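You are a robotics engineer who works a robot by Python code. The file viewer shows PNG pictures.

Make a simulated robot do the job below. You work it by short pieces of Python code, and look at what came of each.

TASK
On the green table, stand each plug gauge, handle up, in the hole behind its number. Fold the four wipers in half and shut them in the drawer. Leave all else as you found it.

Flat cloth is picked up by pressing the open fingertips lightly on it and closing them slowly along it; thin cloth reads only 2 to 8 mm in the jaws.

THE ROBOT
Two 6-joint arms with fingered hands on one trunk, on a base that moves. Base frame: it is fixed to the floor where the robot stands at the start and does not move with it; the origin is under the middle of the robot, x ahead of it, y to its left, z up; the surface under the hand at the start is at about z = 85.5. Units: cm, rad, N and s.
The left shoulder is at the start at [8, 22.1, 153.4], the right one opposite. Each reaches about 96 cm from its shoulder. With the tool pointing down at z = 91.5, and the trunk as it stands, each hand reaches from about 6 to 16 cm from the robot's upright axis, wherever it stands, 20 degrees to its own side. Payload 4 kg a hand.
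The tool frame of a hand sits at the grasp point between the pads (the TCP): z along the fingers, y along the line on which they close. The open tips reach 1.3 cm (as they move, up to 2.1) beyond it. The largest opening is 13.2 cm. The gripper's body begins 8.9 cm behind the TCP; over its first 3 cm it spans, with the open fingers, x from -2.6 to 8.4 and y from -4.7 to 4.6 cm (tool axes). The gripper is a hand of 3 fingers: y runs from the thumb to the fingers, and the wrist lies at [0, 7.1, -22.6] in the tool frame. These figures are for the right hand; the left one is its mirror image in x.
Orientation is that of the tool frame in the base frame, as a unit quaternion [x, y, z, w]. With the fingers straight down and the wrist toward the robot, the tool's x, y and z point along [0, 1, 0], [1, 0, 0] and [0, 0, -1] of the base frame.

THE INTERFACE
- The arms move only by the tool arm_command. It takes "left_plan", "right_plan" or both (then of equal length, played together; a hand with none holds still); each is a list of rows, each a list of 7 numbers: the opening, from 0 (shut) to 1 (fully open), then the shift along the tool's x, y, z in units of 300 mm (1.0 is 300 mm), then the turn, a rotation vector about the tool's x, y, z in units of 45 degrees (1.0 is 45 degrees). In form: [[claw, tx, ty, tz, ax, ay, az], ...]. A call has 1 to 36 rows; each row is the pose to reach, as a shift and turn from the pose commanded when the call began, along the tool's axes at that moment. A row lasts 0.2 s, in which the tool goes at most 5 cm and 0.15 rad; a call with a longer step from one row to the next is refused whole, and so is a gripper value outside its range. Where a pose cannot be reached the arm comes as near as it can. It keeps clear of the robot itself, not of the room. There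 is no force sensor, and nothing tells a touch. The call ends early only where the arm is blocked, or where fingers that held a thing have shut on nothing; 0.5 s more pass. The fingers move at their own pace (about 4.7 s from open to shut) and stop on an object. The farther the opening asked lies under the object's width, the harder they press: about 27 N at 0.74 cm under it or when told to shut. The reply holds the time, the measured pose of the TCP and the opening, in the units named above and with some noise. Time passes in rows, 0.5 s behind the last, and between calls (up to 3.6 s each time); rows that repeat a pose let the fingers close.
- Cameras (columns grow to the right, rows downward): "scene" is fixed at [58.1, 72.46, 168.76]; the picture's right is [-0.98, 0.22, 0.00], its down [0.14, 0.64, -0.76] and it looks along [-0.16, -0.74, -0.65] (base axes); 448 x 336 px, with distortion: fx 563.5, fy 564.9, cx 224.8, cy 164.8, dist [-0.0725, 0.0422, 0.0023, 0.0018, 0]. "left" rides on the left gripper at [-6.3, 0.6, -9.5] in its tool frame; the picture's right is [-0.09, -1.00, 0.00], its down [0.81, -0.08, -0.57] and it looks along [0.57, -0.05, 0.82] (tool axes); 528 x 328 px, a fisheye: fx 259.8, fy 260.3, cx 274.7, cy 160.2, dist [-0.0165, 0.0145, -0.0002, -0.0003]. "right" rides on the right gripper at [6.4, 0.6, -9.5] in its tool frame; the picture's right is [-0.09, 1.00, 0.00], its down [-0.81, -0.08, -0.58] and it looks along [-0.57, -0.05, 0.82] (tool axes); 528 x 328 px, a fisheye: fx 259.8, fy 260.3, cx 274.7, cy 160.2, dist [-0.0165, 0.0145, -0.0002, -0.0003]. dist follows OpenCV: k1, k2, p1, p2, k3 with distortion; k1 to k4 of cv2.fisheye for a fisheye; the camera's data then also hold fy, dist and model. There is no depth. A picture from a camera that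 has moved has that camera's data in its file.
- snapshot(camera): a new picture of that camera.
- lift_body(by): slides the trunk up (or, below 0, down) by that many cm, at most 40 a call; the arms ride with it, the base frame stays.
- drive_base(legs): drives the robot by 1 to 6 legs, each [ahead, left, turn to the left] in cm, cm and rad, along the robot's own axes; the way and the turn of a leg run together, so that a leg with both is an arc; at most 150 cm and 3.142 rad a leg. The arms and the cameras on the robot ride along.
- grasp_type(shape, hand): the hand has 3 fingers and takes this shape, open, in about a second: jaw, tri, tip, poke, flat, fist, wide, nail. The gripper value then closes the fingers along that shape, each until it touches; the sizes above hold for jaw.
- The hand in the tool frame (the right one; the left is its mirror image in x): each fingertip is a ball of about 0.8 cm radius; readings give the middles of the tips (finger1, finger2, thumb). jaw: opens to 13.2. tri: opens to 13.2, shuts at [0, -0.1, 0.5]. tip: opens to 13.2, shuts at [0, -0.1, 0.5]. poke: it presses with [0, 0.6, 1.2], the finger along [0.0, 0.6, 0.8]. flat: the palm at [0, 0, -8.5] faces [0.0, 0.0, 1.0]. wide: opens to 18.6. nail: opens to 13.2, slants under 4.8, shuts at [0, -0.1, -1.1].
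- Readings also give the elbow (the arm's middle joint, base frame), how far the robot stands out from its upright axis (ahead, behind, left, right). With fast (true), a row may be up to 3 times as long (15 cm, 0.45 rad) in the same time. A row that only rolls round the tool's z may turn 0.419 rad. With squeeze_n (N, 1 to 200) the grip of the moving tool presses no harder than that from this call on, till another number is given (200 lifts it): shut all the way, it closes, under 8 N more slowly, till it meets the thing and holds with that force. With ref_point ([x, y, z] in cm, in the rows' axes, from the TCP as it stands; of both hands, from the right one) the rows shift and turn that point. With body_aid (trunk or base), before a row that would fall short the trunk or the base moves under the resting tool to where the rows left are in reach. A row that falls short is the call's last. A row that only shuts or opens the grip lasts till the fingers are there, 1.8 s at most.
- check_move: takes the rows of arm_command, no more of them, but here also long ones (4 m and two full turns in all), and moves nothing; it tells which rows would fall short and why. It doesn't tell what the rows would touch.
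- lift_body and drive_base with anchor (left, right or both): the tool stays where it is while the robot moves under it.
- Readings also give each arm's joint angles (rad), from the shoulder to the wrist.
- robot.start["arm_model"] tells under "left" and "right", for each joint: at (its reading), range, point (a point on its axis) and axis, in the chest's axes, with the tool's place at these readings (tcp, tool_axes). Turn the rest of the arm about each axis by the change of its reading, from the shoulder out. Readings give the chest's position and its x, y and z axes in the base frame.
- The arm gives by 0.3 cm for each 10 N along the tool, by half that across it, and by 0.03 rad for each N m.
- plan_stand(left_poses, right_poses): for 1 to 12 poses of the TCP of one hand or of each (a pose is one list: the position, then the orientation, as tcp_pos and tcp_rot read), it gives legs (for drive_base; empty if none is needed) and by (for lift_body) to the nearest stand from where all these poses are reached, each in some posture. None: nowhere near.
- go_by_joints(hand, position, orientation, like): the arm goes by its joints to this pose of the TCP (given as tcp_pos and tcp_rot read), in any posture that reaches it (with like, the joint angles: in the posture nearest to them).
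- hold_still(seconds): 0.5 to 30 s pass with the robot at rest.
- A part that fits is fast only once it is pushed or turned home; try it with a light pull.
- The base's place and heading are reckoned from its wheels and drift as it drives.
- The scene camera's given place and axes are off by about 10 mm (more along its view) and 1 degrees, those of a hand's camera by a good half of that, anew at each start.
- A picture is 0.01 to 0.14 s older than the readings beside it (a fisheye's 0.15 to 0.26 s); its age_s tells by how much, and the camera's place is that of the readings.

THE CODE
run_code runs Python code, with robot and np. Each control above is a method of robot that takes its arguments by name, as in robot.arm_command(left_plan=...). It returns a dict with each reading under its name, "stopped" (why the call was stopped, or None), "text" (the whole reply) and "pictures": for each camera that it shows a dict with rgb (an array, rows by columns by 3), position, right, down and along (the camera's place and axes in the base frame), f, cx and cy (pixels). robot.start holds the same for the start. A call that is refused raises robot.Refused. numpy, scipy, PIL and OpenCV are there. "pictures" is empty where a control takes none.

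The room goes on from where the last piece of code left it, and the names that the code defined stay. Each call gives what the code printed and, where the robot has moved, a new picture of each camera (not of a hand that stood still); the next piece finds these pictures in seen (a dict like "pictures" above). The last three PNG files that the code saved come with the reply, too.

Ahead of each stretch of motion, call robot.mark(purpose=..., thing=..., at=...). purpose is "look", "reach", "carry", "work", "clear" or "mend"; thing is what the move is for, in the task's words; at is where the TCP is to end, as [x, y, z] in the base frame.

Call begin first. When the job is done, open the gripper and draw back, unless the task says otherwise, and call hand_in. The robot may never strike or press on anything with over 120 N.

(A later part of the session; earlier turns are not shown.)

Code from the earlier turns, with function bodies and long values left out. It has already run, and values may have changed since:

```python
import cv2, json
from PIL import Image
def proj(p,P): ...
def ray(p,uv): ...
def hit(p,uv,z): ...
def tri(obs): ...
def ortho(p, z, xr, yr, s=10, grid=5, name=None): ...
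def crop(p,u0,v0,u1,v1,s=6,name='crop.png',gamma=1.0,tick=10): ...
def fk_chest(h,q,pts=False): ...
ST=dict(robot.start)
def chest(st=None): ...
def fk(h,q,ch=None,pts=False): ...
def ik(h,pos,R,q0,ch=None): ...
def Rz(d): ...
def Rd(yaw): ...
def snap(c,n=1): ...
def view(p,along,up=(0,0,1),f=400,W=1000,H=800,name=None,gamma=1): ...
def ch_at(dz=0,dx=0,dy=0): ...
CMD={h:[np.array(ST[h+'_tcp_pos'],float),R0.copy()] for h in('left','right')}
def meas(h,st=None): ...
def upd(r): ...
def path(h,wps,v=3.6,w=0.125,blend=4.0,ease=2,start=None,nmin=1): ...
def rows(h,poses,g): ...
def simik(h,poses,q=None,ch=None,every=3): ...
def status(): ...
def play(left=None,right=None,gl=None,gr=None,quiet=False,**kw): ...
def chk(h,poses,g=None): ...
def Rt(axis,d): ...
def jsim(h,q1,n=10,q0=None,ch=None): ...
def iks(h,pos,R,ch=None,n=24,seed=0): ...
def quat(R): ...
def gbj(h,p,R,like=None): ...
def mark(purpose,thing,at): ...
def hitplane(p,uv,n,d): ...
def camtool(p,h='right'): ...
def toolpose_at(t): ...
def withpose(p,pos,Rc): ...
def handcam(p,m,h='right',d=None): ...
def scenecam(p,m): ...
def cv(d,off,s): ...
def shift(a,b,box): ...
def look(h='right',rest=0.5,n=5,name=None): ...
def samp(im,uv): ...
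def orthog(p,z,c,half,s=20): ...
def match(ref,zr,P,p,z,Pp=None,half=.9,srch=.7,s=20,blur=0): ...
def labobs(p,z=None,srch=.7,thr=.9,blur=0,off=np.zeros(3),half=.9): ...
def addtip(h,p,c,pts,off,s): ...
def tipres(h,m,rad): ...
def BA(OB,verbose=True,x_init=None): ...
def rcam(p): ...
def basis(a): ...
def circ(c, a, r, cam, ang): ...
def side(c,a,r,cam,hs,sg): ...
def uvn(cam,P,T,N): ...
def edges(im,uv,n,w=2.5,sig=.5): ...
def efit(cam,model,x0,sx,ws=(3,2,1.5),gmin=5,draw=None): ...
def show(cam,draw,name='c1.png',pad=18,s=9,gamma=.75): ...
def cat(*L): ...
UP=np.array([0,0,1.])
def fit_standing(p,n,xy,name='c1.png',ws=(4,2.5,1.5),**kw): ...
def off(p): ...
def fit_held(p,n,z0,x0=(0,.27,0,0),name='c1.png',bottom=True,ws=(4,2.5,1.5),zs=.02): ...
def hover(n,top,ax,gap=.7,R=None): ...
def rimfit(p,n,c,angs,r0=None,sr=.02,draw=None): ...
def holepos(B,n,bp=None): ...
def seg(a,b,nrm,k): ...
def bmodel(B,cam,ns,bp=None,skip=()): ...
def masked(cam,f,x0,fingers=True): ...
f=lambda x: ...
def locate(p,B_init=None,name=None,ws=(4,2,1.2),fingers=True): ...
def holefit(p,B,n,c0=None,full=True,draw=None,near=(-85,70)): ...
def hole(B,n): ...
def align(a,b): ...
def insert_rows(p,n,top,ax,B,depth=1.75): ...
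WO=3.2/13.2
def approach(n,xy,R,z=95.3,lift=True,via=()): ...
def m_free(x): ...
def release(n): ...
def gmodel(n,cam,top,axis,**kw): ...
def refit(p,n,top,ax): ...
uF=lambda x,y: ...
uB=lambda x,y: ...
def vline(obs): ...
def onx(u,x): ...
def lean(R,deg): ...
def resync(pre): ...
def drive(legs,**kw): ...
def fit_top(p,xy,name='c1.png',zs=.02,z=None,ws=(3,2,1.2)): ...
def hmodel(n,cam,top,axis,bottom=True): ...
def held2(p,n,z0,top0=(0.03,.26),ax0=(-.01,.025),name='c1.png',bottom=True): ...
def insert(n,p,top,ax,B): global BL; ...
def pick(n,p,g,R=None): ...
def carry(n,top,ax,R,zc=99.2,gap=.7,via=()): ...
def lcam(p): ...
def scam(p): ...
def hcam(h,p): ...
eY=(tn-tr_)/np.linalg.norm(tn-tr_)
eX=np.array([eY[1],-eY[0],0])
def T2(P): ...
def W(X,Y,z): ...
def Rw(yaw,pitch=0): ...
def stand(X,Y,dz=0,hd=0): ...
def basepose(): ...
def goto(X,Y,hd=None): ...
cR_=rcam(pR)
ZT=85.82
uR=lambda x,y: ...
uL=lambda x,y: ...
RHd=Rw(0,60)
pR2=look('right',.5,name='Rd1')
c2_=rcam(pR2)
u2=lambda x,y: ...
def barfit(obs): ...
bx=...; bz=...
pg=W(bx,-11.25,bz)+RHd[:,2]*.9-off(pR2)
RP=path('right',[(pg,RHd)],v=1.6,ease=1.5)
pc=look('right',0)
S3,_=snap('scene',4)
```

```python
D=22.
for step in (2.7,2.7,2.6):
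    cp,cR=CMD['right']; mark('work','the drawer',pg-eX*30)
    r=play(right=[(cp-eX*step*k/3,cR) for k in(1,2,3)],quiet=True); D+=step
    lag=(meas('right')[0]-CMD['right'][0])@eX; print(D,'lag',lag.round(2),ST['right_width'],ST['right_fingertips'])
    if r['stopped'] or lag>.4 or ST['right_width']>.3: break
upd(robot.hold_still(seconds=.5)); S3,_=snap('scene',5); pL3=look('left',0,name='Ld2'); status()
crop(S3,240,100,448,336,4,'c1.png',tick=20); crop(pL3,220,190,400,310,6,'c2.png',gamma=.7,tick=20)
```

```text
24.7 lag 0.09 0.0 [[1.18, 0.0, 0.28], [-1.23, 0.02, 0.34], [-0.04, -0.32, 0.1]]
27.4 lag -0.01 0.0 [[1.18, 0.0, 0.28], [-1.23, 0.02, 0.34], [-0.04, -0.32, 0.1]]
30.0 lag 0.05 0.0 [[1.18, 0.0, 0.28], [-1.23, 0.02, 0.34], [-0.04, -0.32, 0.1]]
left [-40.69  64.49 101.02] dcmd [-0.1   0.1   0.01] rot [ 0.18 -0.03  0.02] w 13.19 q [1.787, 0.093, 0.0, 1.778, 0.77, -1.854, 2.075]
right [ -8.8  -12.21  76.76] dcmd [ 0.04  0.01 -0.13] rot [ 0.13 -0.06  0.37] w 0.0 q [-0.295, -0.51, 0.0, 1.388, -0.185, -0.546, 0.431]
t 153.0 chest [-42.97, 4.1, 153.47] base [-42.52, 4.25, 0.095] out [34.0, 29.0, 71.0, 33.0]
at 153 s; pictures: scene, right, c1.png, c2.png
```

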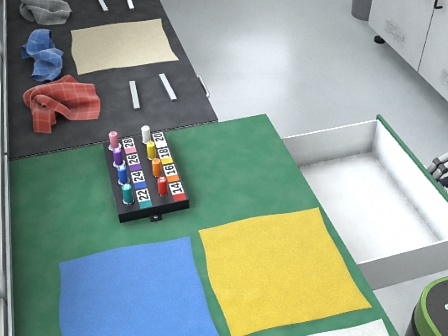

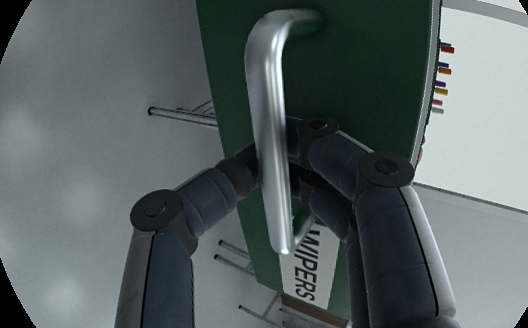

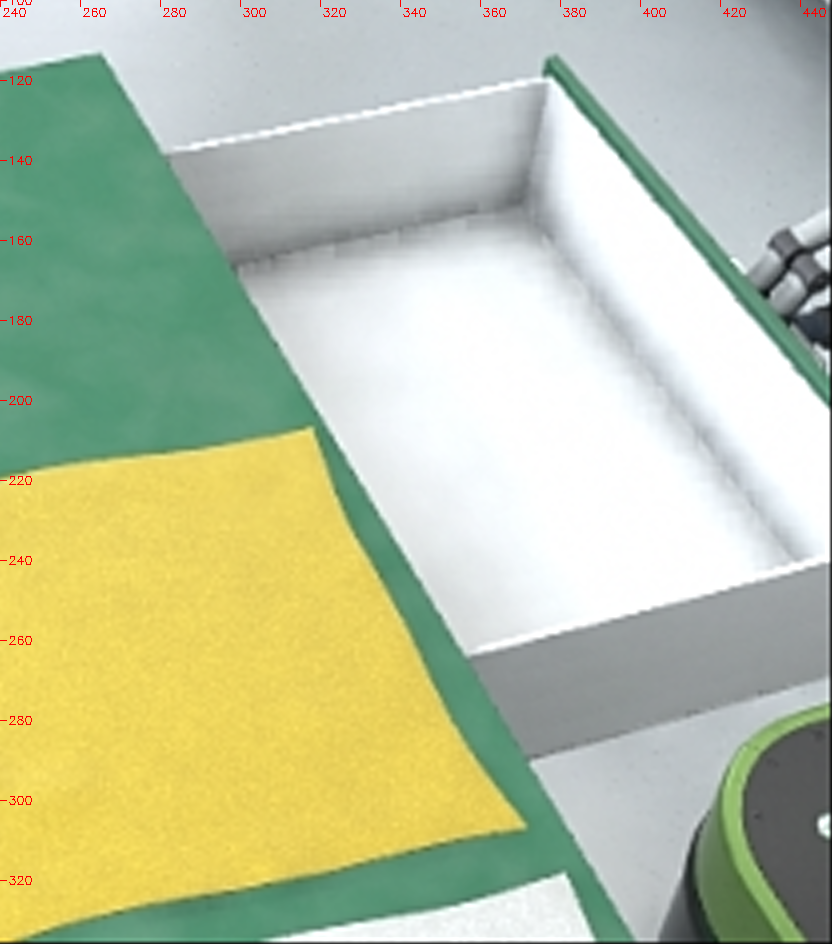

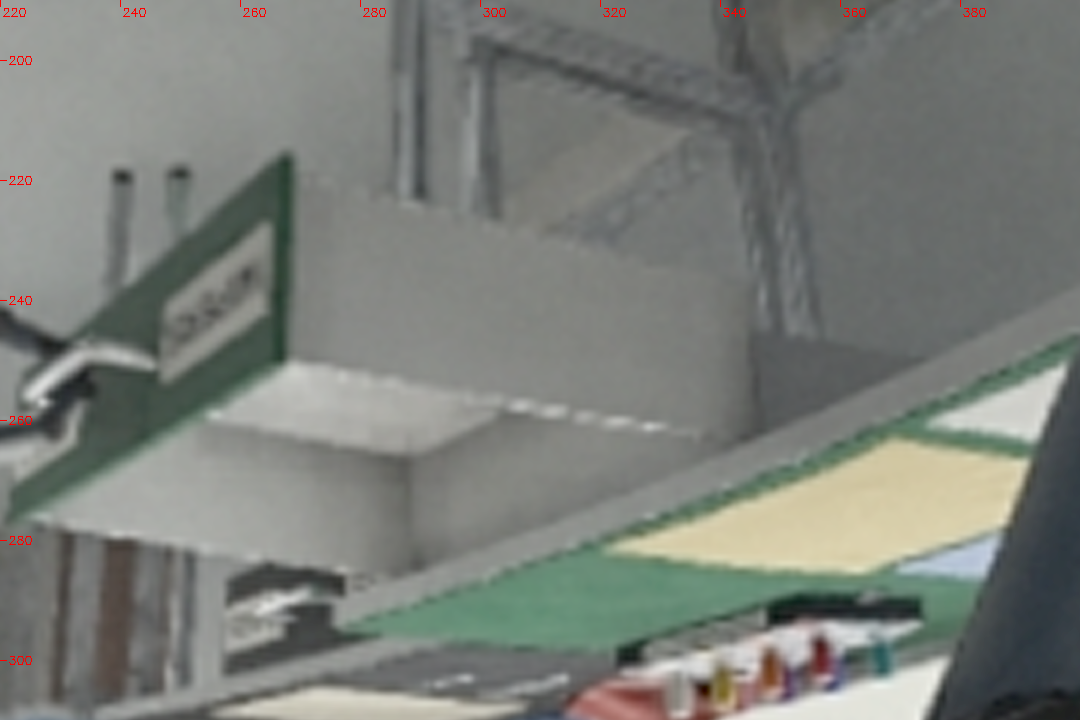

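```python
cS=scam(S3); cL_=lcam(pL3); uS=lambda x,y:np.array([x/4+240,y/4+100]); uL=lambda x,y:np.array([x/6+220,y/6+190])
X,e=tri([(cS,uS(553,57)),(cL_,uL(8,520))]); print('front top right',T2(X),e)
for z in(82,82.5,83): print('tops',z,T2(hit(cS,[uS(552,80),uS(170,153),uS(470,655),uS(828,562),uS(800,373)],z)).tolist())
for Y in(-30.6,-31.2,-31.8): print('right wall',Y,T2(hitplane(cS,[uS(548,82),uS(527,205),uS(240,268)],eY,Y)).tolist(),T2(hitplane(cL_,[uL(410,455),uL(205,420),uL(412,565)],eY,Y)).tolist())
for Y in(8.3,8.8): print('left wall',Y,T2(hitplane(cS,[uS(470,655),uS(532,760),uS(828,680)],eY,Y)).tolist(),T2(hitplane(cL_,[uL(290,365),uL(660,430),uL(410,198),uL(752,335)],eY,Y)).tolist())
print('floor front edge',T2(hit(cS,[uS(560,255),uS(790,555)],73)).tolist())
```

```text
front top right [ -7.27 -32.79  82.34] [array([-0.4,  0.9]), array([-0.4,  0.4])]
tops 82 [[-6.57, -31.3, 82.0], [19.74, -31.42, 82.0], [19.92, 9.01, 82.0], [-0.4, 9.09, 82.0], [-6.79, -3.29, 82.0]]
tops 82.5 [[-6.16, -30.74, 82.5], [20.0, -30.85, 82.5], [20.18, 9.35, 82.5], [-0.03, 9.42, 82.5], [-6.38, -2.88, 82.5]]
tops 83 [[-5.75, -30.17, 83.0], [20.26, -30.29, 83.0], [20.44, 9.68, 83.0], [0.35, 9.76, 83.0], [-5.96, -2.48, 83.0]]
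right wall -30.6 [[-5.79, -30.6, 82.52], [-6.31, -30.6, 72.12], [14.43, -30.6, 71.86]] [[24.99, -30.6, 71.81], [6.87, -30.6, 71.94], [25.19, -30.6, 81.18]]
right wall -31.2 [[-6.23, -31.2, 81.99], [-6.75, -31.2, 71.53], [14.12, -31.2, 71.26]] [[25.35, -31.2, 71.6], [7.13, -31.2, 71.73], [25.55, -31.2, 81.02]]
right wall -31.8 [[-6.66, -31.8, 81.46], [-7.19, -31.8, 70.93], [13.81, -31.8, 70.66]] [[25.71, -31.8, 71.38], [7.38, -31.8, 71.51], [25.91, -31.8, 80.86]]
left wall 8.3 [[19.36, 8.3, 80.93], [13.71, 8.3, 69.95], [-4.75, 8.3, 69.71]] [[-5.26, 8.3, 81.83], [18.55, 8.3, 81.87], [1.81, 8.3, 70.52], [26.7, 8.3, 74.59]]
left wall 8.8 [[19.75, 8.8, 81.68], [14.14, 8.8, 70.79], [-4.16, 8.8, 70.56]] [[-5.51, 8.8, 82.04], [18.12, 8.8, 82.07], [1.51, 8.8, 70.81], [26.21, 8.8, 74.85]]
floor front edge [[-5.33, -24.61, 73.0], [-5.4, 1.98, 73.0]]
at 153 s; pictures: none, as the robot has not moved
```

```python
YW={'right':176,'left':-176}; SGN={'right':-1,'left':1}; HS=9.2
cp,cR=CMD['right']
rdy={h:W(18,7.85+SGN[h]*HS,111) for h in SGN}
RP=path('right',[(cp-cR[:,2]*3.2,cR),(W(-12.5,-10,88),Rw(20,48)),(W(2,-6,100),Rw(100,20)),(rdy['right'],Rw(176))],v=3.6,w=.14,blend=3); print(len(RP)); simik('right',RP,every=4); print(robot.check_move(right_plan=rows('right',RP,WO))['text'])
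qL,e=ik('left',rdy['left'],Rw(-176),[-.3,.3,0,1.8,-.27,-1.4,-2.7]); print(qL,e); jsim('left',qL)
a,b=meas('left')[0],rdy['left']; q0=np.array(ST['left_joint angles'])
print(max(np.linalg.norm(np.cross(fk('left',q0+(qL-q0)*s)[0]-a,(b-a)/np.linalg.norm(b-a))) for s in np.linspace(0,1,21)))
```

```text
27
0 [ -9.6 -12.3  77.3] [-0.31 -0.53  0.    1.42 -0.19 -0.57  0.46] err 0.0 elb [-48. -23. 119.] wr [-26. -14.  95.]
4 [-11.2 -11.1  87.7] [-0.55 -0.64  0.    1.92 -0.29 -1.26  0.37] err 0.0 elb [-49. -29. 121.] wr [-24. -10. 108.]
8 [-6.3 -9.1 92.5] [-0.48 -0.5   0.    2.02 -0.47 -1.58 -0.25] err 0.0 elb [-46. -25. 119.] wr [-17.  -7. 113.]
12 [-1.1 -7.2 96.9] [-0.47 -0.3   0.    2.02 -0.69 -1.72 -0.87] err 0.0 elb [-40. -21. 117.] wr [-11.  -3. 118.]
16 [  4.3  -5.1 101.2] [-0.46 -0.12  0.    1.99 -0.81 -1.65 -1.48] err 0.0 elb [-34. -18. 116.] wr [ -5.   0. 122.]
20 [ 10.4  -2.7 105.6] [-0.36  0.05  0.    1.95 -0.61 -1.46 -2.11] err 0.0 elb [-28. -15. 116.] wr [  1.  -0. 127.]
24 [ 16.5  -0.3 109.9] [-0.29  0.28  0.    1.81 -0.3  -1.43 -2.7 ] err 0.0 elb [-20. -12. 119.] wr [  9.  -0. 132.]
26 [ 18.    0.4 111. ] [-0.28  0.34  0.    1.75 -0.22 -1.44 -2.84] err 0.0 elb [-18. -11. 120.] wr [ 11.   0. 134.]
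every row is in reach
right fingertips at the last pose, as now bent (base frame): [[17.9, -0.8, 110.7], [17.9, 1.6, 110.7], [18.2, 0.4, 110.9]]
[-0.29  0.35  0.    1.75 -0.23 -1.44 -2.83] 4.2109589681163704e-11
0.0 [-41.1  64.5 101. ] z [ 0.12 -0.21 -0.97] y [-0.88 -0.47 -0.01] elb [-40.  34. 116.] wr [-50.  66. 123.]
0.1 [-35.9  71.  101.1] z [-0.05  0.12 -0.99] y [-1.    0.03  0.06] elb [-38.  35. 117.] wr [-42.  68. 124.]
0.2 [-27.   76.2 103.1] z [ 0.01  0.46 -0.89] y [-0.83  0.5   0.25] elb [-37.  36. 117.] wr [-33.  69. 125.]
0.3 [-15.1  77.5 106.2] z [ 0.27  0.65 -0.71] y [-0.42  0.74  0.52] elb [-34.  36. 117.] wr [-24.  68. 126.]
0.4 [ -2.2  73.7 109.5] z [ 0.61  0.59 -0.54] y [0.05 0.65 0.76] elb [-32.  36. 117.] wr [-16.  65. 127.]
0.5 [  8.8  64.9 111.8] z [ 0.85  0.29 -0.44] y [0.37 0.25 0.89] elb [-30.  36. 118.] wr [ -8.  60. 128.]
0.6 [ 16.1  53.1 112.7] z [ 0.88 -0.12 -0.45] y [ 0.41 -0.28  0.87] elb [-27.  34. 118.] wr [ -1.  54. 129.]
0.7 [ 18.9  41.1 112.2] z [ 0.69 -0.44 -0.58] y [ 0.14 -0.71  0.69] elb [-25.  33. 118.] wr [  4.  46. 130.]
0.8 [ 18.6  31.1 111. ] z [ 0.37 -0.53 -0.76] y [-0.32 -0.85  0.43] elb [-23.  30. 119.] wr [  8.  37. 131.]
0.9 [ 17.1  23.9 110.3] z [ 0.09 -0.35 -0.93] y [-0.76 -0.63  0.17] elb [-22.  27. 119.] wr [ 10.  27. 132.]
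1.0 [ 16.3  18.7 111. ] z [-0.  0. -1.] y [-0.99 -0.16  0.  ] elb [-21.  24. 120.] wr [  9.  18. 134.]
32.43334658802358
at 153 s; pictures: scene
```

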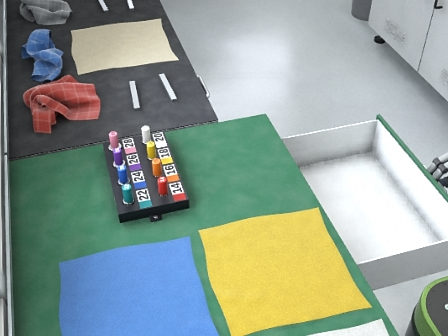

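```python
PW=5.6/13.2
mark('clear','the drawer handle',cp-cR[:,2]*3.2)
play(right=[(cp.copy(),cR.copy())],gr=3.4/13.2,quiet=True,squeeze_n=30); print(ST['right_width'])
mark('reach','the yellow wiper',W(36,7.85-HS,87))
r=play(right=RP,gr=[3.4/13.2]*4+[PW]*(len(RP)-4),quiet=True)
if not r['stopped']:
    mark('reach','the yellow wiper',W(36,7.85+HS,87))
    try: gbj('left',rdy['left'],Rw(-176),qL)
    except robot.Refused as e: print('refused',e)
status()
```

```text
3.46
left [ 16.31  18.64 111.  ] dcmd [-0.   -0.03  0.  ] rot [ 0.16  0.01 -0.01] w 13.19 q [-0.291, 0.332, 0.0, 1.784, -0.232, -1.45, -2.833]
right [ 17.91   0.33 111.  ] dcmd [-0.14 -0.02  0.  ] rot [0.08 0.08 0.21] w 5.58 q [-0.286, 0.328, 0.0, 1.787, -0.223, -1.45, -2.84]
t 167.3 chest [-42.64, 4.0, 153.47] base [-42.53, 4.25, 0.095] out [69.0, 29.0, 31.0, 31.0]
at 167 s; pictures: scene, right, left
```

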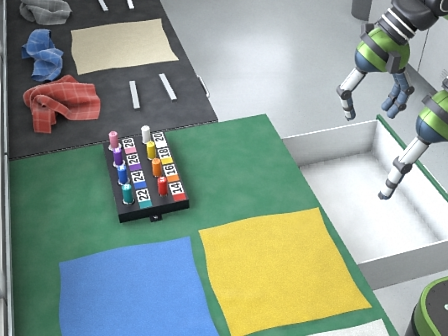

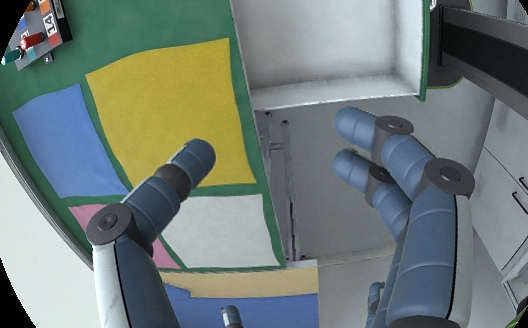

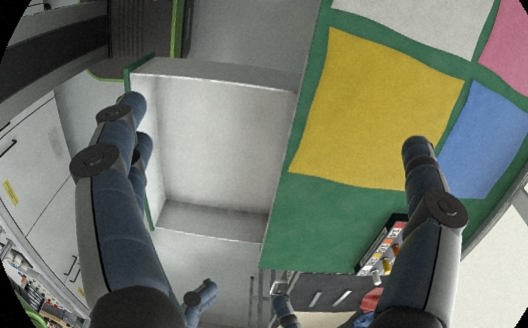

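```python
pRa=look('right',.5,name='Rw0'); pLa=look('left',0,name='Lw0')
def lift(by):
    pre={h:meas(h) for h in('left','right')}; r=robot.lift_body(by=by); upd(r); resync(pre)
    if r['stopped']: print('STOPPED',r['text'])
    return r
mark('reach','the yellow wiper',W(36,7.85-HS,87))
r=goto(-24,7.85); lift(-14); status()
pRb=look('right',.5,name='Rw1'); pLb=look('left',0,name='Lw1')
def orthoT(cam,z,Xr,Yr,s=10):
    Xs=np.arange(Xr[1],Xr[0],-1/s); Ys=np.arange(Yr[1],Yr[0],-1/s); X,Y=np.meshgrid(Xs,Ys,indexing='ij')
    uv=proj(cam,X[...,None]*eX+Y[...,None]*eY+UP*z).astype(np.float32)
    return cv2.remap(cam['rgb'],uv[...,0],uv[...,1],cv2.INTER_CUBIC),X,Y
def gridT(im,Xr,Yr,s,g=5,gamma=1):
    im=(255*(im/255.)**gamma).astype(np.uint8); ov=im.copy()
    for x in np.arange(np.ceil(Xr[0]/g)*g,Xr[1],g): r=int(round((Xr[1]-x)*s)); cv2.line(ov,(0,r),(im.shape[1],r),(255,0,0),1)
    for y in np.arange(np.ceil(Yr[0]/g)*g,Yr[1],g): c=int(round((Yr[1]-y)*s)); cv2.line(ov,(c,0),(c,im.shape[0]),(255,0,0),1)
    im=cv2.addWeighted(im,.78,ov,.22,0)
    for x in np.arange(np.ceil(Xr[0]/g)*g,Xr[1],g): cv2.putText(im,f'{x:g}',(2,int(round((Xr[1]-x)*s))-2),0,.42,(255,40,40),1)
    for y in np.arange(np.ceil(Yr[0]/g)*g,Yr[1],g): cv2.putText(im,f'{y:g}',(int(round((Yr[1]-y)*s))+2,12),0,.42,(255,40,40),1)
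    return im
def multi(cams,z,Xr,Yr,s=12,name='o1.png',gamma=.85):
    Image.fromarray(np.hstack([gridT(orthoT(c,z,Xr,Yr,s)[0],Xr,Yr,s,gamma=gamma) for c in cams])).save(name)
multi([lcam(pLb),rcam(pRb)],ZT,(17,55),(-10,26),16)
multi([lcam(pLa),rcam(pRa),scam(S3)],71.7,(-12,30),(-36,14),9,'o2.png',gamma=1.3)
```

```text
leg [18.23 -0.13] 0.10506139734913678
left [ 34.5   20.17 111.06] dcmd [-0.   -0.03  0.01] rot [ 0.09 -0.07 -0.01] w 13.19 q [-0.291, 0.332, 0.0, 1.784, -0.234, -1.45, -2.831]
right [ 36.12   1.87 111.05] dcmd [-0.14 -0.02  0.  ] rot [0.08 0.08 0.21] w 5.58 q [-0.286, 0.328, 0.0, 1.789, -0.223, -1.45, -2.84]
t 170.5 chest [-24.45, 5.48, 153.47] base [-24.23, 5.28, 0.094] out [69.0, 29.0, 31.0, 31.0]
left [34.55 20.18 97.08] dcmd [-0.   -0.03  0.01] rot [ 0.16  0.01 -0.01] w 13.19 q [-0.291, 0.332, 0.0, 1.784, -0.234, -1.45, -2.831]
right [36.17  1.85 97.09] dcmd [-0.14 -0.02  0.  ] rot [0.08 0.08 0.21] w 5.58 q [-0.286, 0.328, 0.0, 1.789, -0.223, -1.452, -2.84]
t 172.9 chest [-24.38, 5.49, 139.54] base [-24.22, 5.28, 0.096] out [69.0, 29.0, 31.0, 31.0]
at 173 s; pictures: scene, right, left, o1.png, o2.png
```

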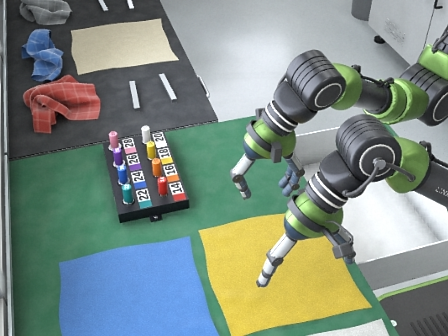

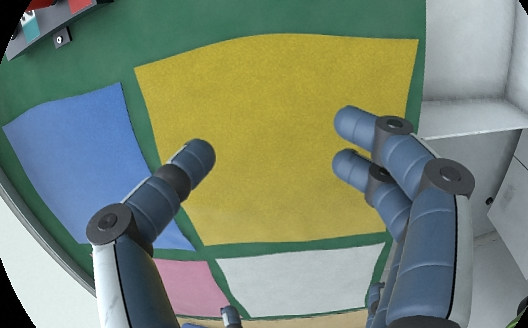

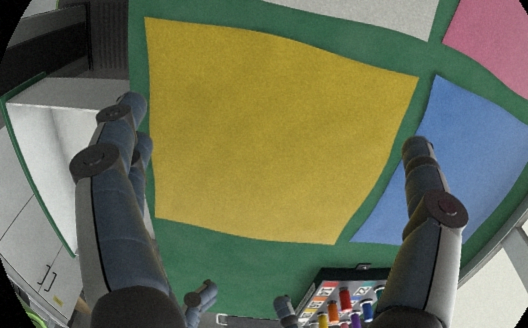

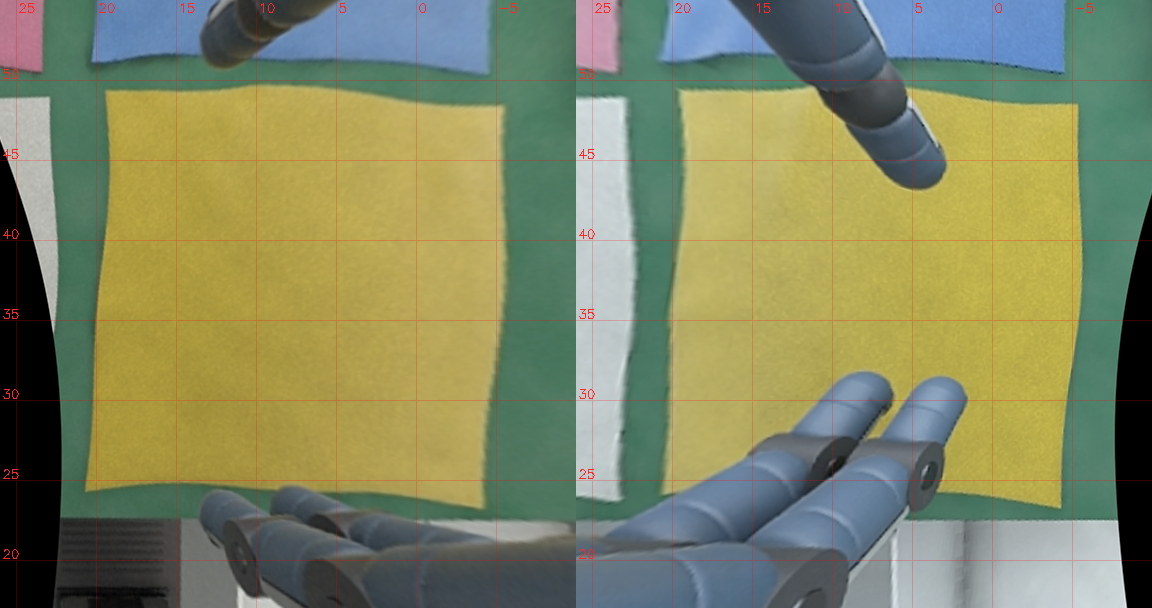

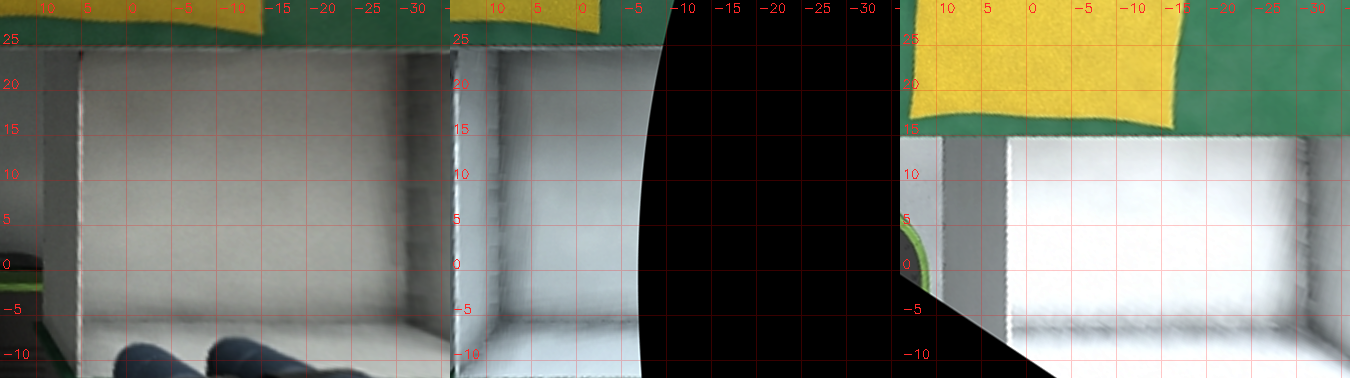

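```python
def wiper_edges(cam,c0,z=None,half=15.):
    s=10; z=ZT if z is None else z
    im,X,Y=orthoT(cam,z,(c0[0]-half,c0[0]+half),(c0[1]-half,c0[1]+half),s)
    f=cv2.GaussianBlur(im,(0,0),1.2).astype(float)+1; ch=f/f.sum(2,keepdims=True); lum=np.log(f.sum(2))
    m=(np.abs(X-c0[0])<9)&(np.abs(Y-c0[1])<9); cw=np.median(ch[m],0); lw=np.median(lum[m])
    green=(ch[...,1]-ch[...,0]>.1)&(ch[...,1]-ch[...,2]>.03)
    cg=np.median(ch[green],0); t=((ch-cg)@(cw-cg))/((cw-cg)@(cw-cg))
    wip=(t>.5)&(np.linalg.norm(ch-cw,axis=2)<max(.06,.6*np.linalg.norm(cw-cg)))&(lum>lw-.6)
    E={}
    for k,ax,sg in(('far',0,1),('near',0,-1),('left',1,1),('right',1,-1)):
        pts=[]; Wm,G,A,Bc=(wip,green,X,Y) if ax==0 else (wip.T,green.T,Y.T,X.T)
        if sg<0: Wm,G,A,Bc=Wm[::-1],G[::-1],A[::-1],Bc[::-1]
        for j in range(0,Wm.shape[1],3):
            for i in range(8,45):
                if Wm[i:i+12,j].all() and not Wm[i-1,j] and (G[i-7:i-3,j].all() or (k=='near' and G[i-5:i-2,j].any())): pts.append((Bc[i,j],A[i,j]+sg*.05)); break
        E[k]=np.array(pts).reshape(-1,2)
    return E
def wiper_line(pL,pR,c0):
    Es=[wiper_edges(lcam(pL),c0),wiper_edges(rcam(pR),c0)]; out={}
    allp={k:np.vstack([E[k] for E in Es]) for k in Es[0]}
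    def at(k,v,w=4):
        p=allp[k]; m=np.abs(p[:,0]-v)<w; return np.median(p[m,1]) if m.sum()>3 else np.nan
    print({k:[len(E[k]) for E in Es] for k in allp})
    xm=np.nanmean([at('far',c0[1],12),at('near',c0[1],12)]); yl,yr=at('left',xm,3),at('right',xm,3); ym=(yl+yr)/2
    for h in SGN:
        y=ym+SGN[h]*HS; n,f=at('near',y),at('far',y); out[h]=np.array([(n+f)/2,y]); print(h,'near',round(n,2),'far',round(f,2),'->',out[h])
    print('sides',yl.round(2),yr.round(2)); return out
def both(wl,wr,**kw):
    L=path('left',wl,**kw); R=path('right',wr,**kw); n=max(len(L),len(R)); kw=dict(kw,nmin=n)
    return path('left',wl,**kw),path('right',wr,**kw)
ZP=86.8
def setdown(ln,ps,nmin=1,zp=None):
    zp=ZP if zp is None else zp
    tg={h:W(*ln[h],zp)-off(ps[h]) for h in SGN}
    L,R=both(*[[(tg[h]+[0,0,3],Rw(YW[h])),(tg[h]+[0,0,.7],Rw(YW[h]))] for h in('left','right')],v=2.,blend=2,ease=1.5,nmin=nmin)
    for dz in(.4,.15,0): L.append((tg['left']+[0,0,dz],Rw(YW['left']))); R.append((tg['right']+[0,0,dz],Rw(YW['right'])))
    r=play(left=L,right=R,gl=PW,gr=PW,quiet=True)
    for h in SGN: print(h,'z',meas(h)[0][2],'give',(meas(h)[0]-CMD[h][0]-off(ps[h])).round(2),'w',ST[h+'_width'],ST[h+'_fingertips'])
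ln=wiper_line(pLb,pRb,(36.6,7.2))
if all(np.isfinite(v).all() for v in ln.values()) and abs(ln['left'][0]-37)<.5 and abs(ln['right'][0]-36.3)<.5:
    setdown(ln,{'left':pLb,'right':pRb},nmin=13)
```

```text
{'far': [82, 57], 'near': [64, 26], 'left': [83, 83], 'right': [83, 84]}
right near 23.75 far 48.55 -> [36.15 -2.  ]
left near 24.75 far 49.45 -> [37.1 16.4]
sides 19.95 -5.55
right z 87.03 give [-0.04  0.02  0.23] w 5.6 [[1.15, 3.58, 0.53], [-1.22, 3.47, 0.53], [-0.06, -3.64, 0.38]]
left z 87.0 give [-0.01  0.03  0.2 ] w 5.54 [[-1.13, 3.45, 0.47], [1.24, 3.55, 0.51], [-0.06, -3.75, 0.4]]
at 177 s; pictures: scene, right, left
```

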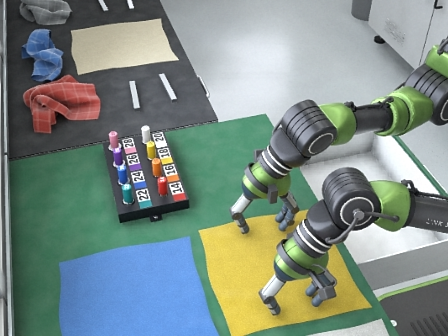

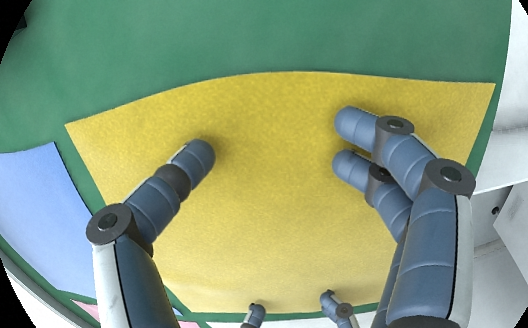

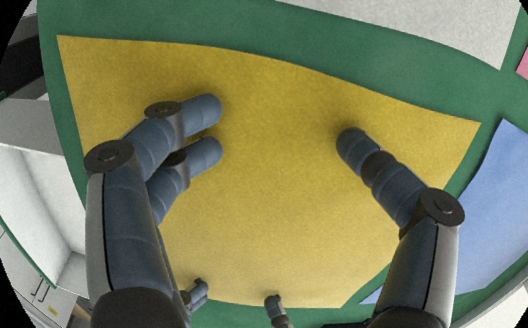

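```python
def pinch():
    g=np.r_[np.arange(5.15,1.3,-.45)/13.2,0,0]; n=len(g)
    r=play(left=[tuple(CMD['left'])]*n,right=[tuple(CMD['right'])]*n,gl=g,gr=g,quiet=True,squeeze_n=20)
    for h in SGN: print(h,'z',meas(h)[0][2],'w',ST[h+'_width'],ST[h+'_fingertips'])
pinch()
pRc=look('right',0); pLc=look('left',0)
Image.fromarray(np.vstack([crop(pRc,60,40,500,260,3,None,tick=40),crop(pLc,60,40,500,260,3,None,tick=40)])).save('c1.png')
```

```text
STOPPED stopped in row 2 (right hand): the held thing left the tool; the commanded pose is now the measured one
t: 178.4
left_tcp_pos: [35.37, 19.79, 86.92]
left_tcp_rot: [0.763, -0.646, -0.001, 0.0]
left_width: 3.13
left_shape: jaw
left_fingertips: [[-1.19, 2.25, 0.39], [1.22, 2.19, 0.42], [-0.03, -2.21, 0.33]]
left_joint angles: [-0.295, 0.279, 0.0, 1.552, -0.255, -1.176, -2.756]
left_elbow: [-5.2, 25.4, 104.5]
right_tcp_pos: [36.25, 1.5, 87.08]
right_tcp_rot: [0.718, -0.697, -0.001, 0.0]
right_width: 4.99
right_shape: jaw
right_fingertips: [[1.18, 3.2, 0.5], [-1.13, 3.18, 0.49], [0.05, -3.44, 0.37]]
right_joint angles: [-0.278, 0.25, 0.0, 1.597, -0.234, -1.187, -2.786]
right_elbow: [-2.7, -11.1, 104.1]
left joints allow a turn about the tool's z of: [0.175, -1.745]
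right joints allow a turn about the tool's z of: [1.571, -0.175]
trunk travel left (down, up): [-64.8, 19.2]
robot x, y, heading: [-24.22, 5.28, 0.096]
stands out: [68.0, 29.0, 31.0, 31.0]
chest position: [-24.42, 5.47, 139.53]
chest axes: [[0.9956, 0.0933, -0.0023], [-0.0933, 0.9956, 0.0001], [0.0023, 0.0001, 1.0]]
stopped in row 2 (right hand): the held thing left the tool; the commanded pose is now the measured one
right z 87.08 w 4.99 [[1.18, 3.2, 0.5], [-1.13, 3.18, 0.49], [0.05, -3.44, 0.37]]
left z 86.92 w 3.13 [[-1.19, 2.25, 0.39], [1.22, 2.19, 0.42], [-0.03, -2.21, 0.33]]
at 178 s; pictures: scene, right, left, c1.png
```

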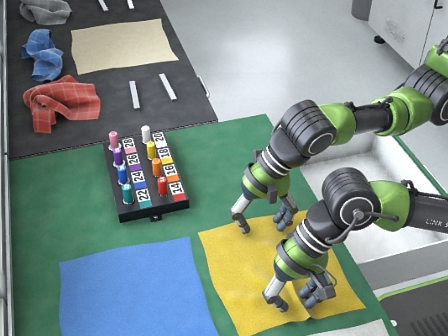

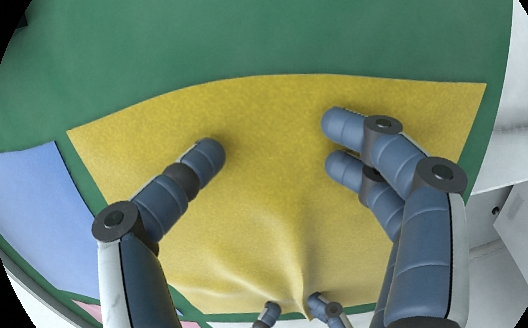

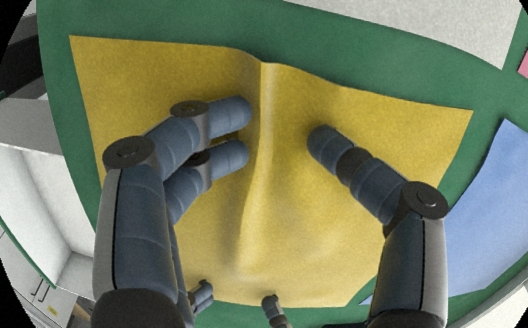

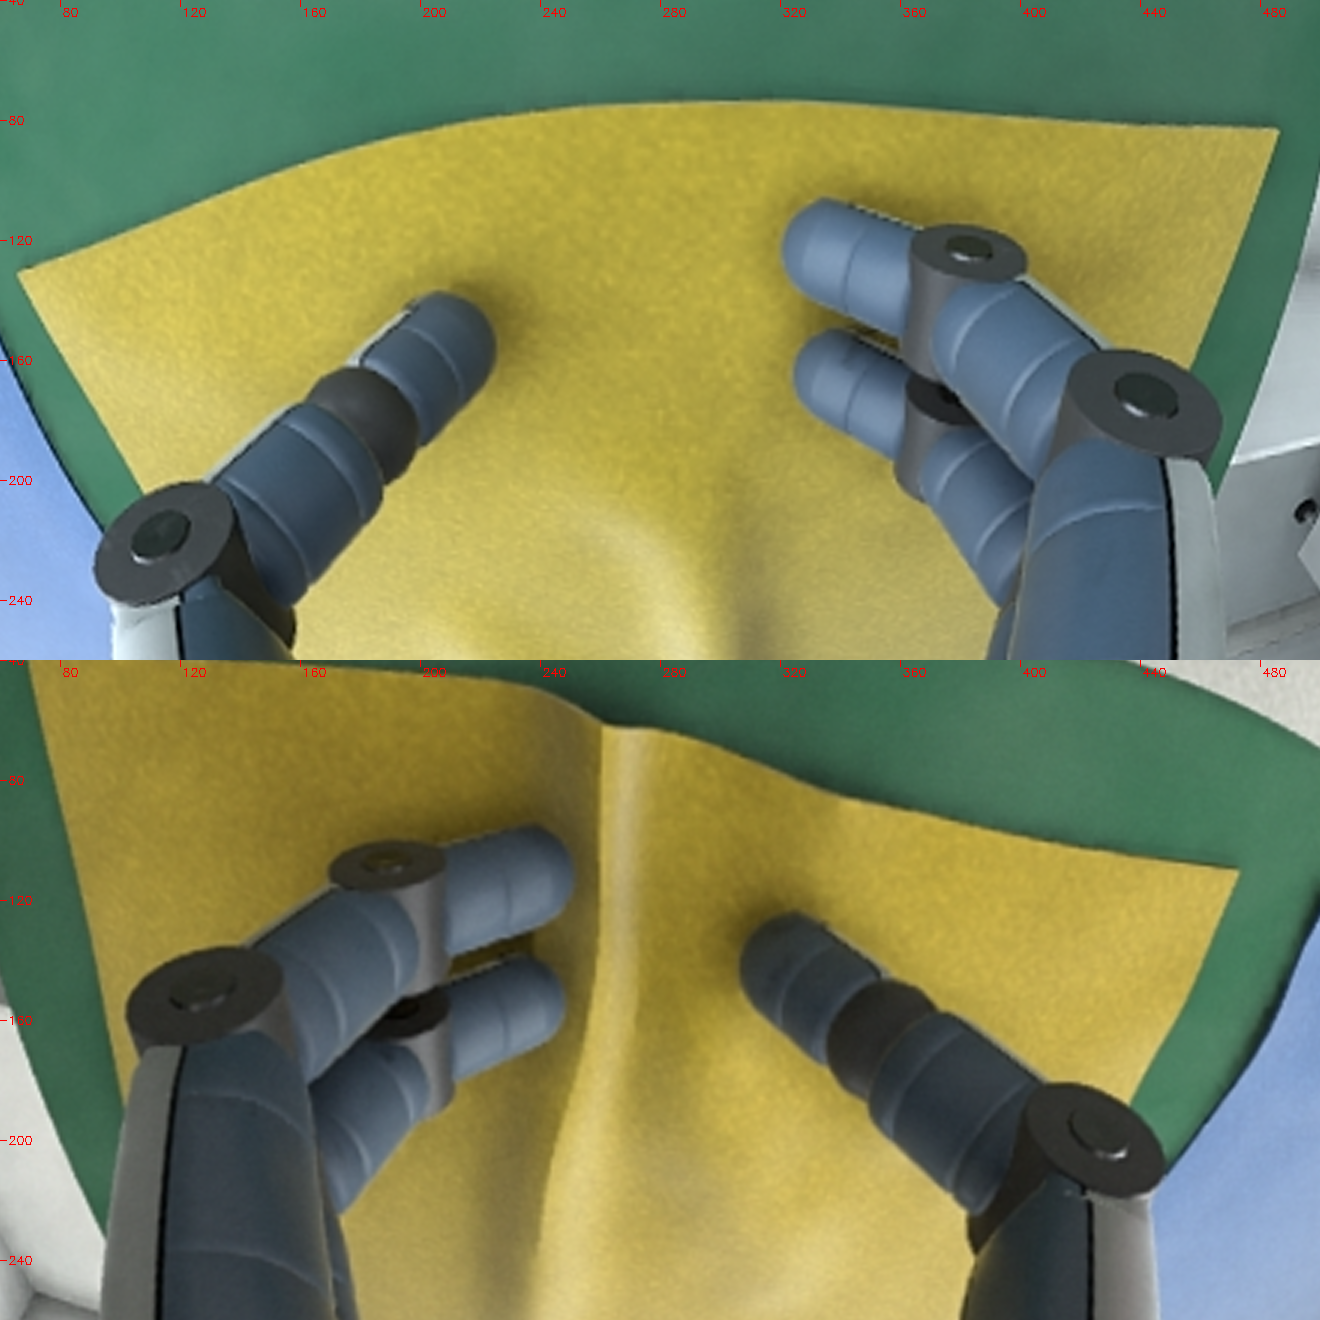

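```python
CMD['right'][0]=meas('right')[0].copy()
cl,cr=CMD['left'],CMD['right']
L=[(cl[0]-[0,0,.03],cl[1])]*3; R=[(cr[0]-[0,0,.28],cr[1])]*3
r=play(left=L,right=R,gl=[3.13/13.2,3.13/13.2,0],gr=[4.99/13.2,0,0],quiet=True,squeeze_n=20)
for h in SGN: print(h,'z',meas(h)[0][2],'w',ST[h+'_width'],ST[h+'_fingertips'])
print(ST['t'])
pRc=look('right',0); pLc=look('left',0)
Image.fromarray(np.vstack([crop(pRc,60,40,500,260,3,None,tick=40),crop(pLc,60,40,500,260,3,None,tick=40)])).save('c1.png')
```

```text
right z 87.04 w 0.92 [[1.19, 1.04, 0.14], [-1.26, 0.88, 0.42], [0.02, -0.3, -0.01]]
left z 87.04 w 0.07 [[-1.2, 1.38, 0.43], [1.14, 1.01, 0.5], [-0.03, -0.39, 0.22]]
182.5
at 183 s; pictures: scene, right, left, c1.png
```

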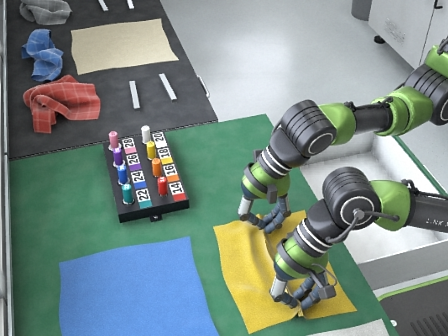

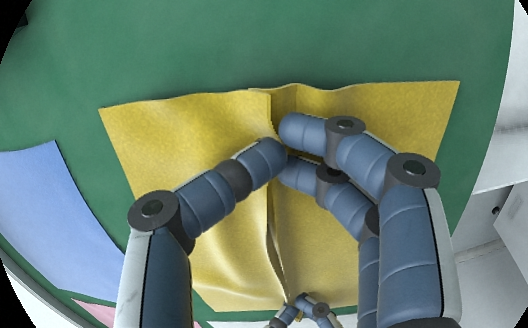

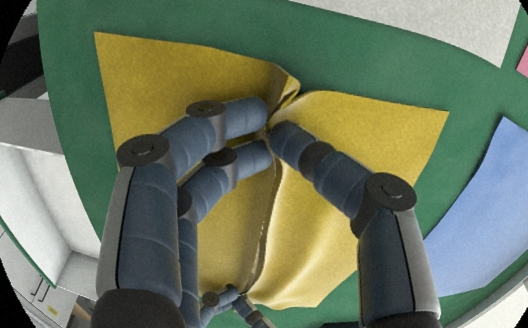

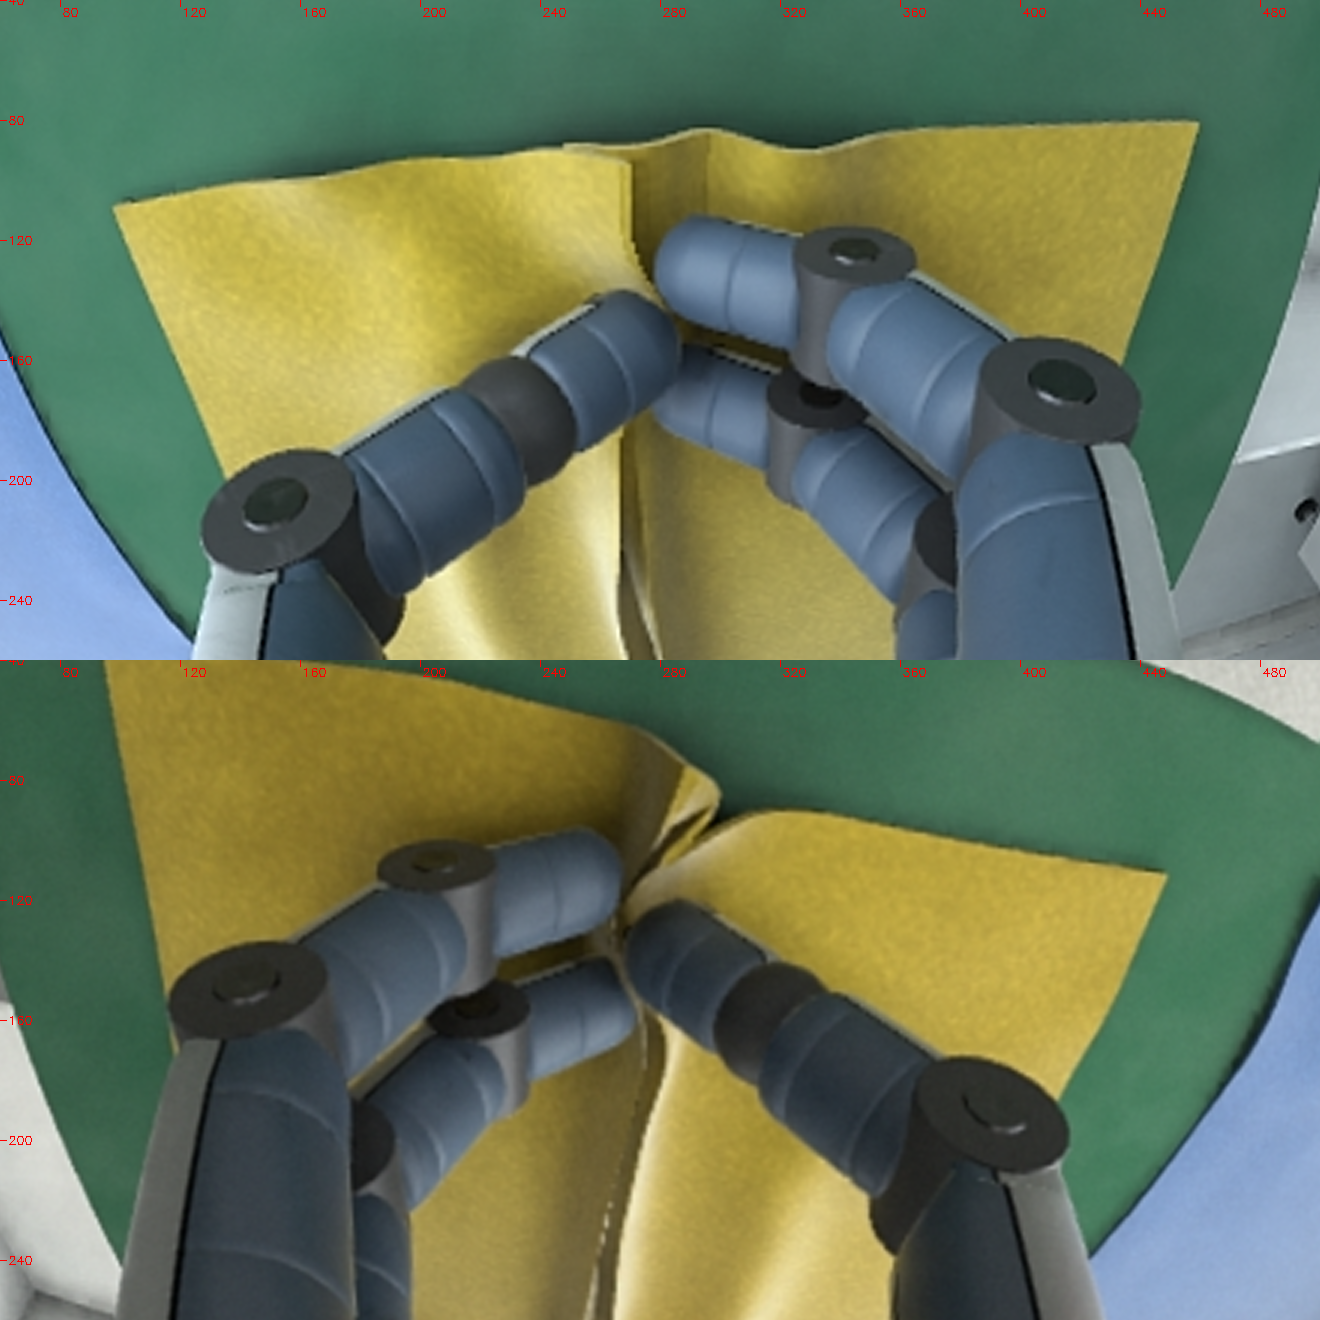

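```python
mark('work','the yellow wiper',CMD['right'][0]+[0,0,14])
cl,cr=CMD['left'],CMD['right']
r=play(left=[(cl[0]+[0,0,z],cl[1]) for z in(.5,1.2,1.9,2.3)],right=[(cr[0]+[0,0,z],cr[1]) for z in(.5,1.2,1.9,2.3)],gl=0,gr=0,quiet=True)
pRc=look('right',.5); pLc=look('left',0)
for h in SGN: print(h,'z',meas(h)[0][2],'w',ST[h+'_width'],ST[h+'_fingertips'])
def pair(name='c1.png',box=(60,20,500,300),s=2.5): Image.fromarray(np.vstack([crop(pRc,*box,s,None,tick=40),crop(pLc,*box,s,None,tick=40)])).save(name)
pair(); S4,_=snap('scene',4); crop(S4,190,170,380,336,5,'c2.png',tick=20)
```

```text
right z 89.05 w 0.05 [[1.23, 0.64, 0.11], [-1.19, 0.58, 0.54], [0.02, 0.06, 0.05]]
left z 89.16 w 0.04 [[-1.2, 1.38, 0.43], [1.2, 1.04, 0.54], [-0.03, -0.39, 0.22]]
at 185 s; pictures: scene, right, left, c1.png, c2.png
```

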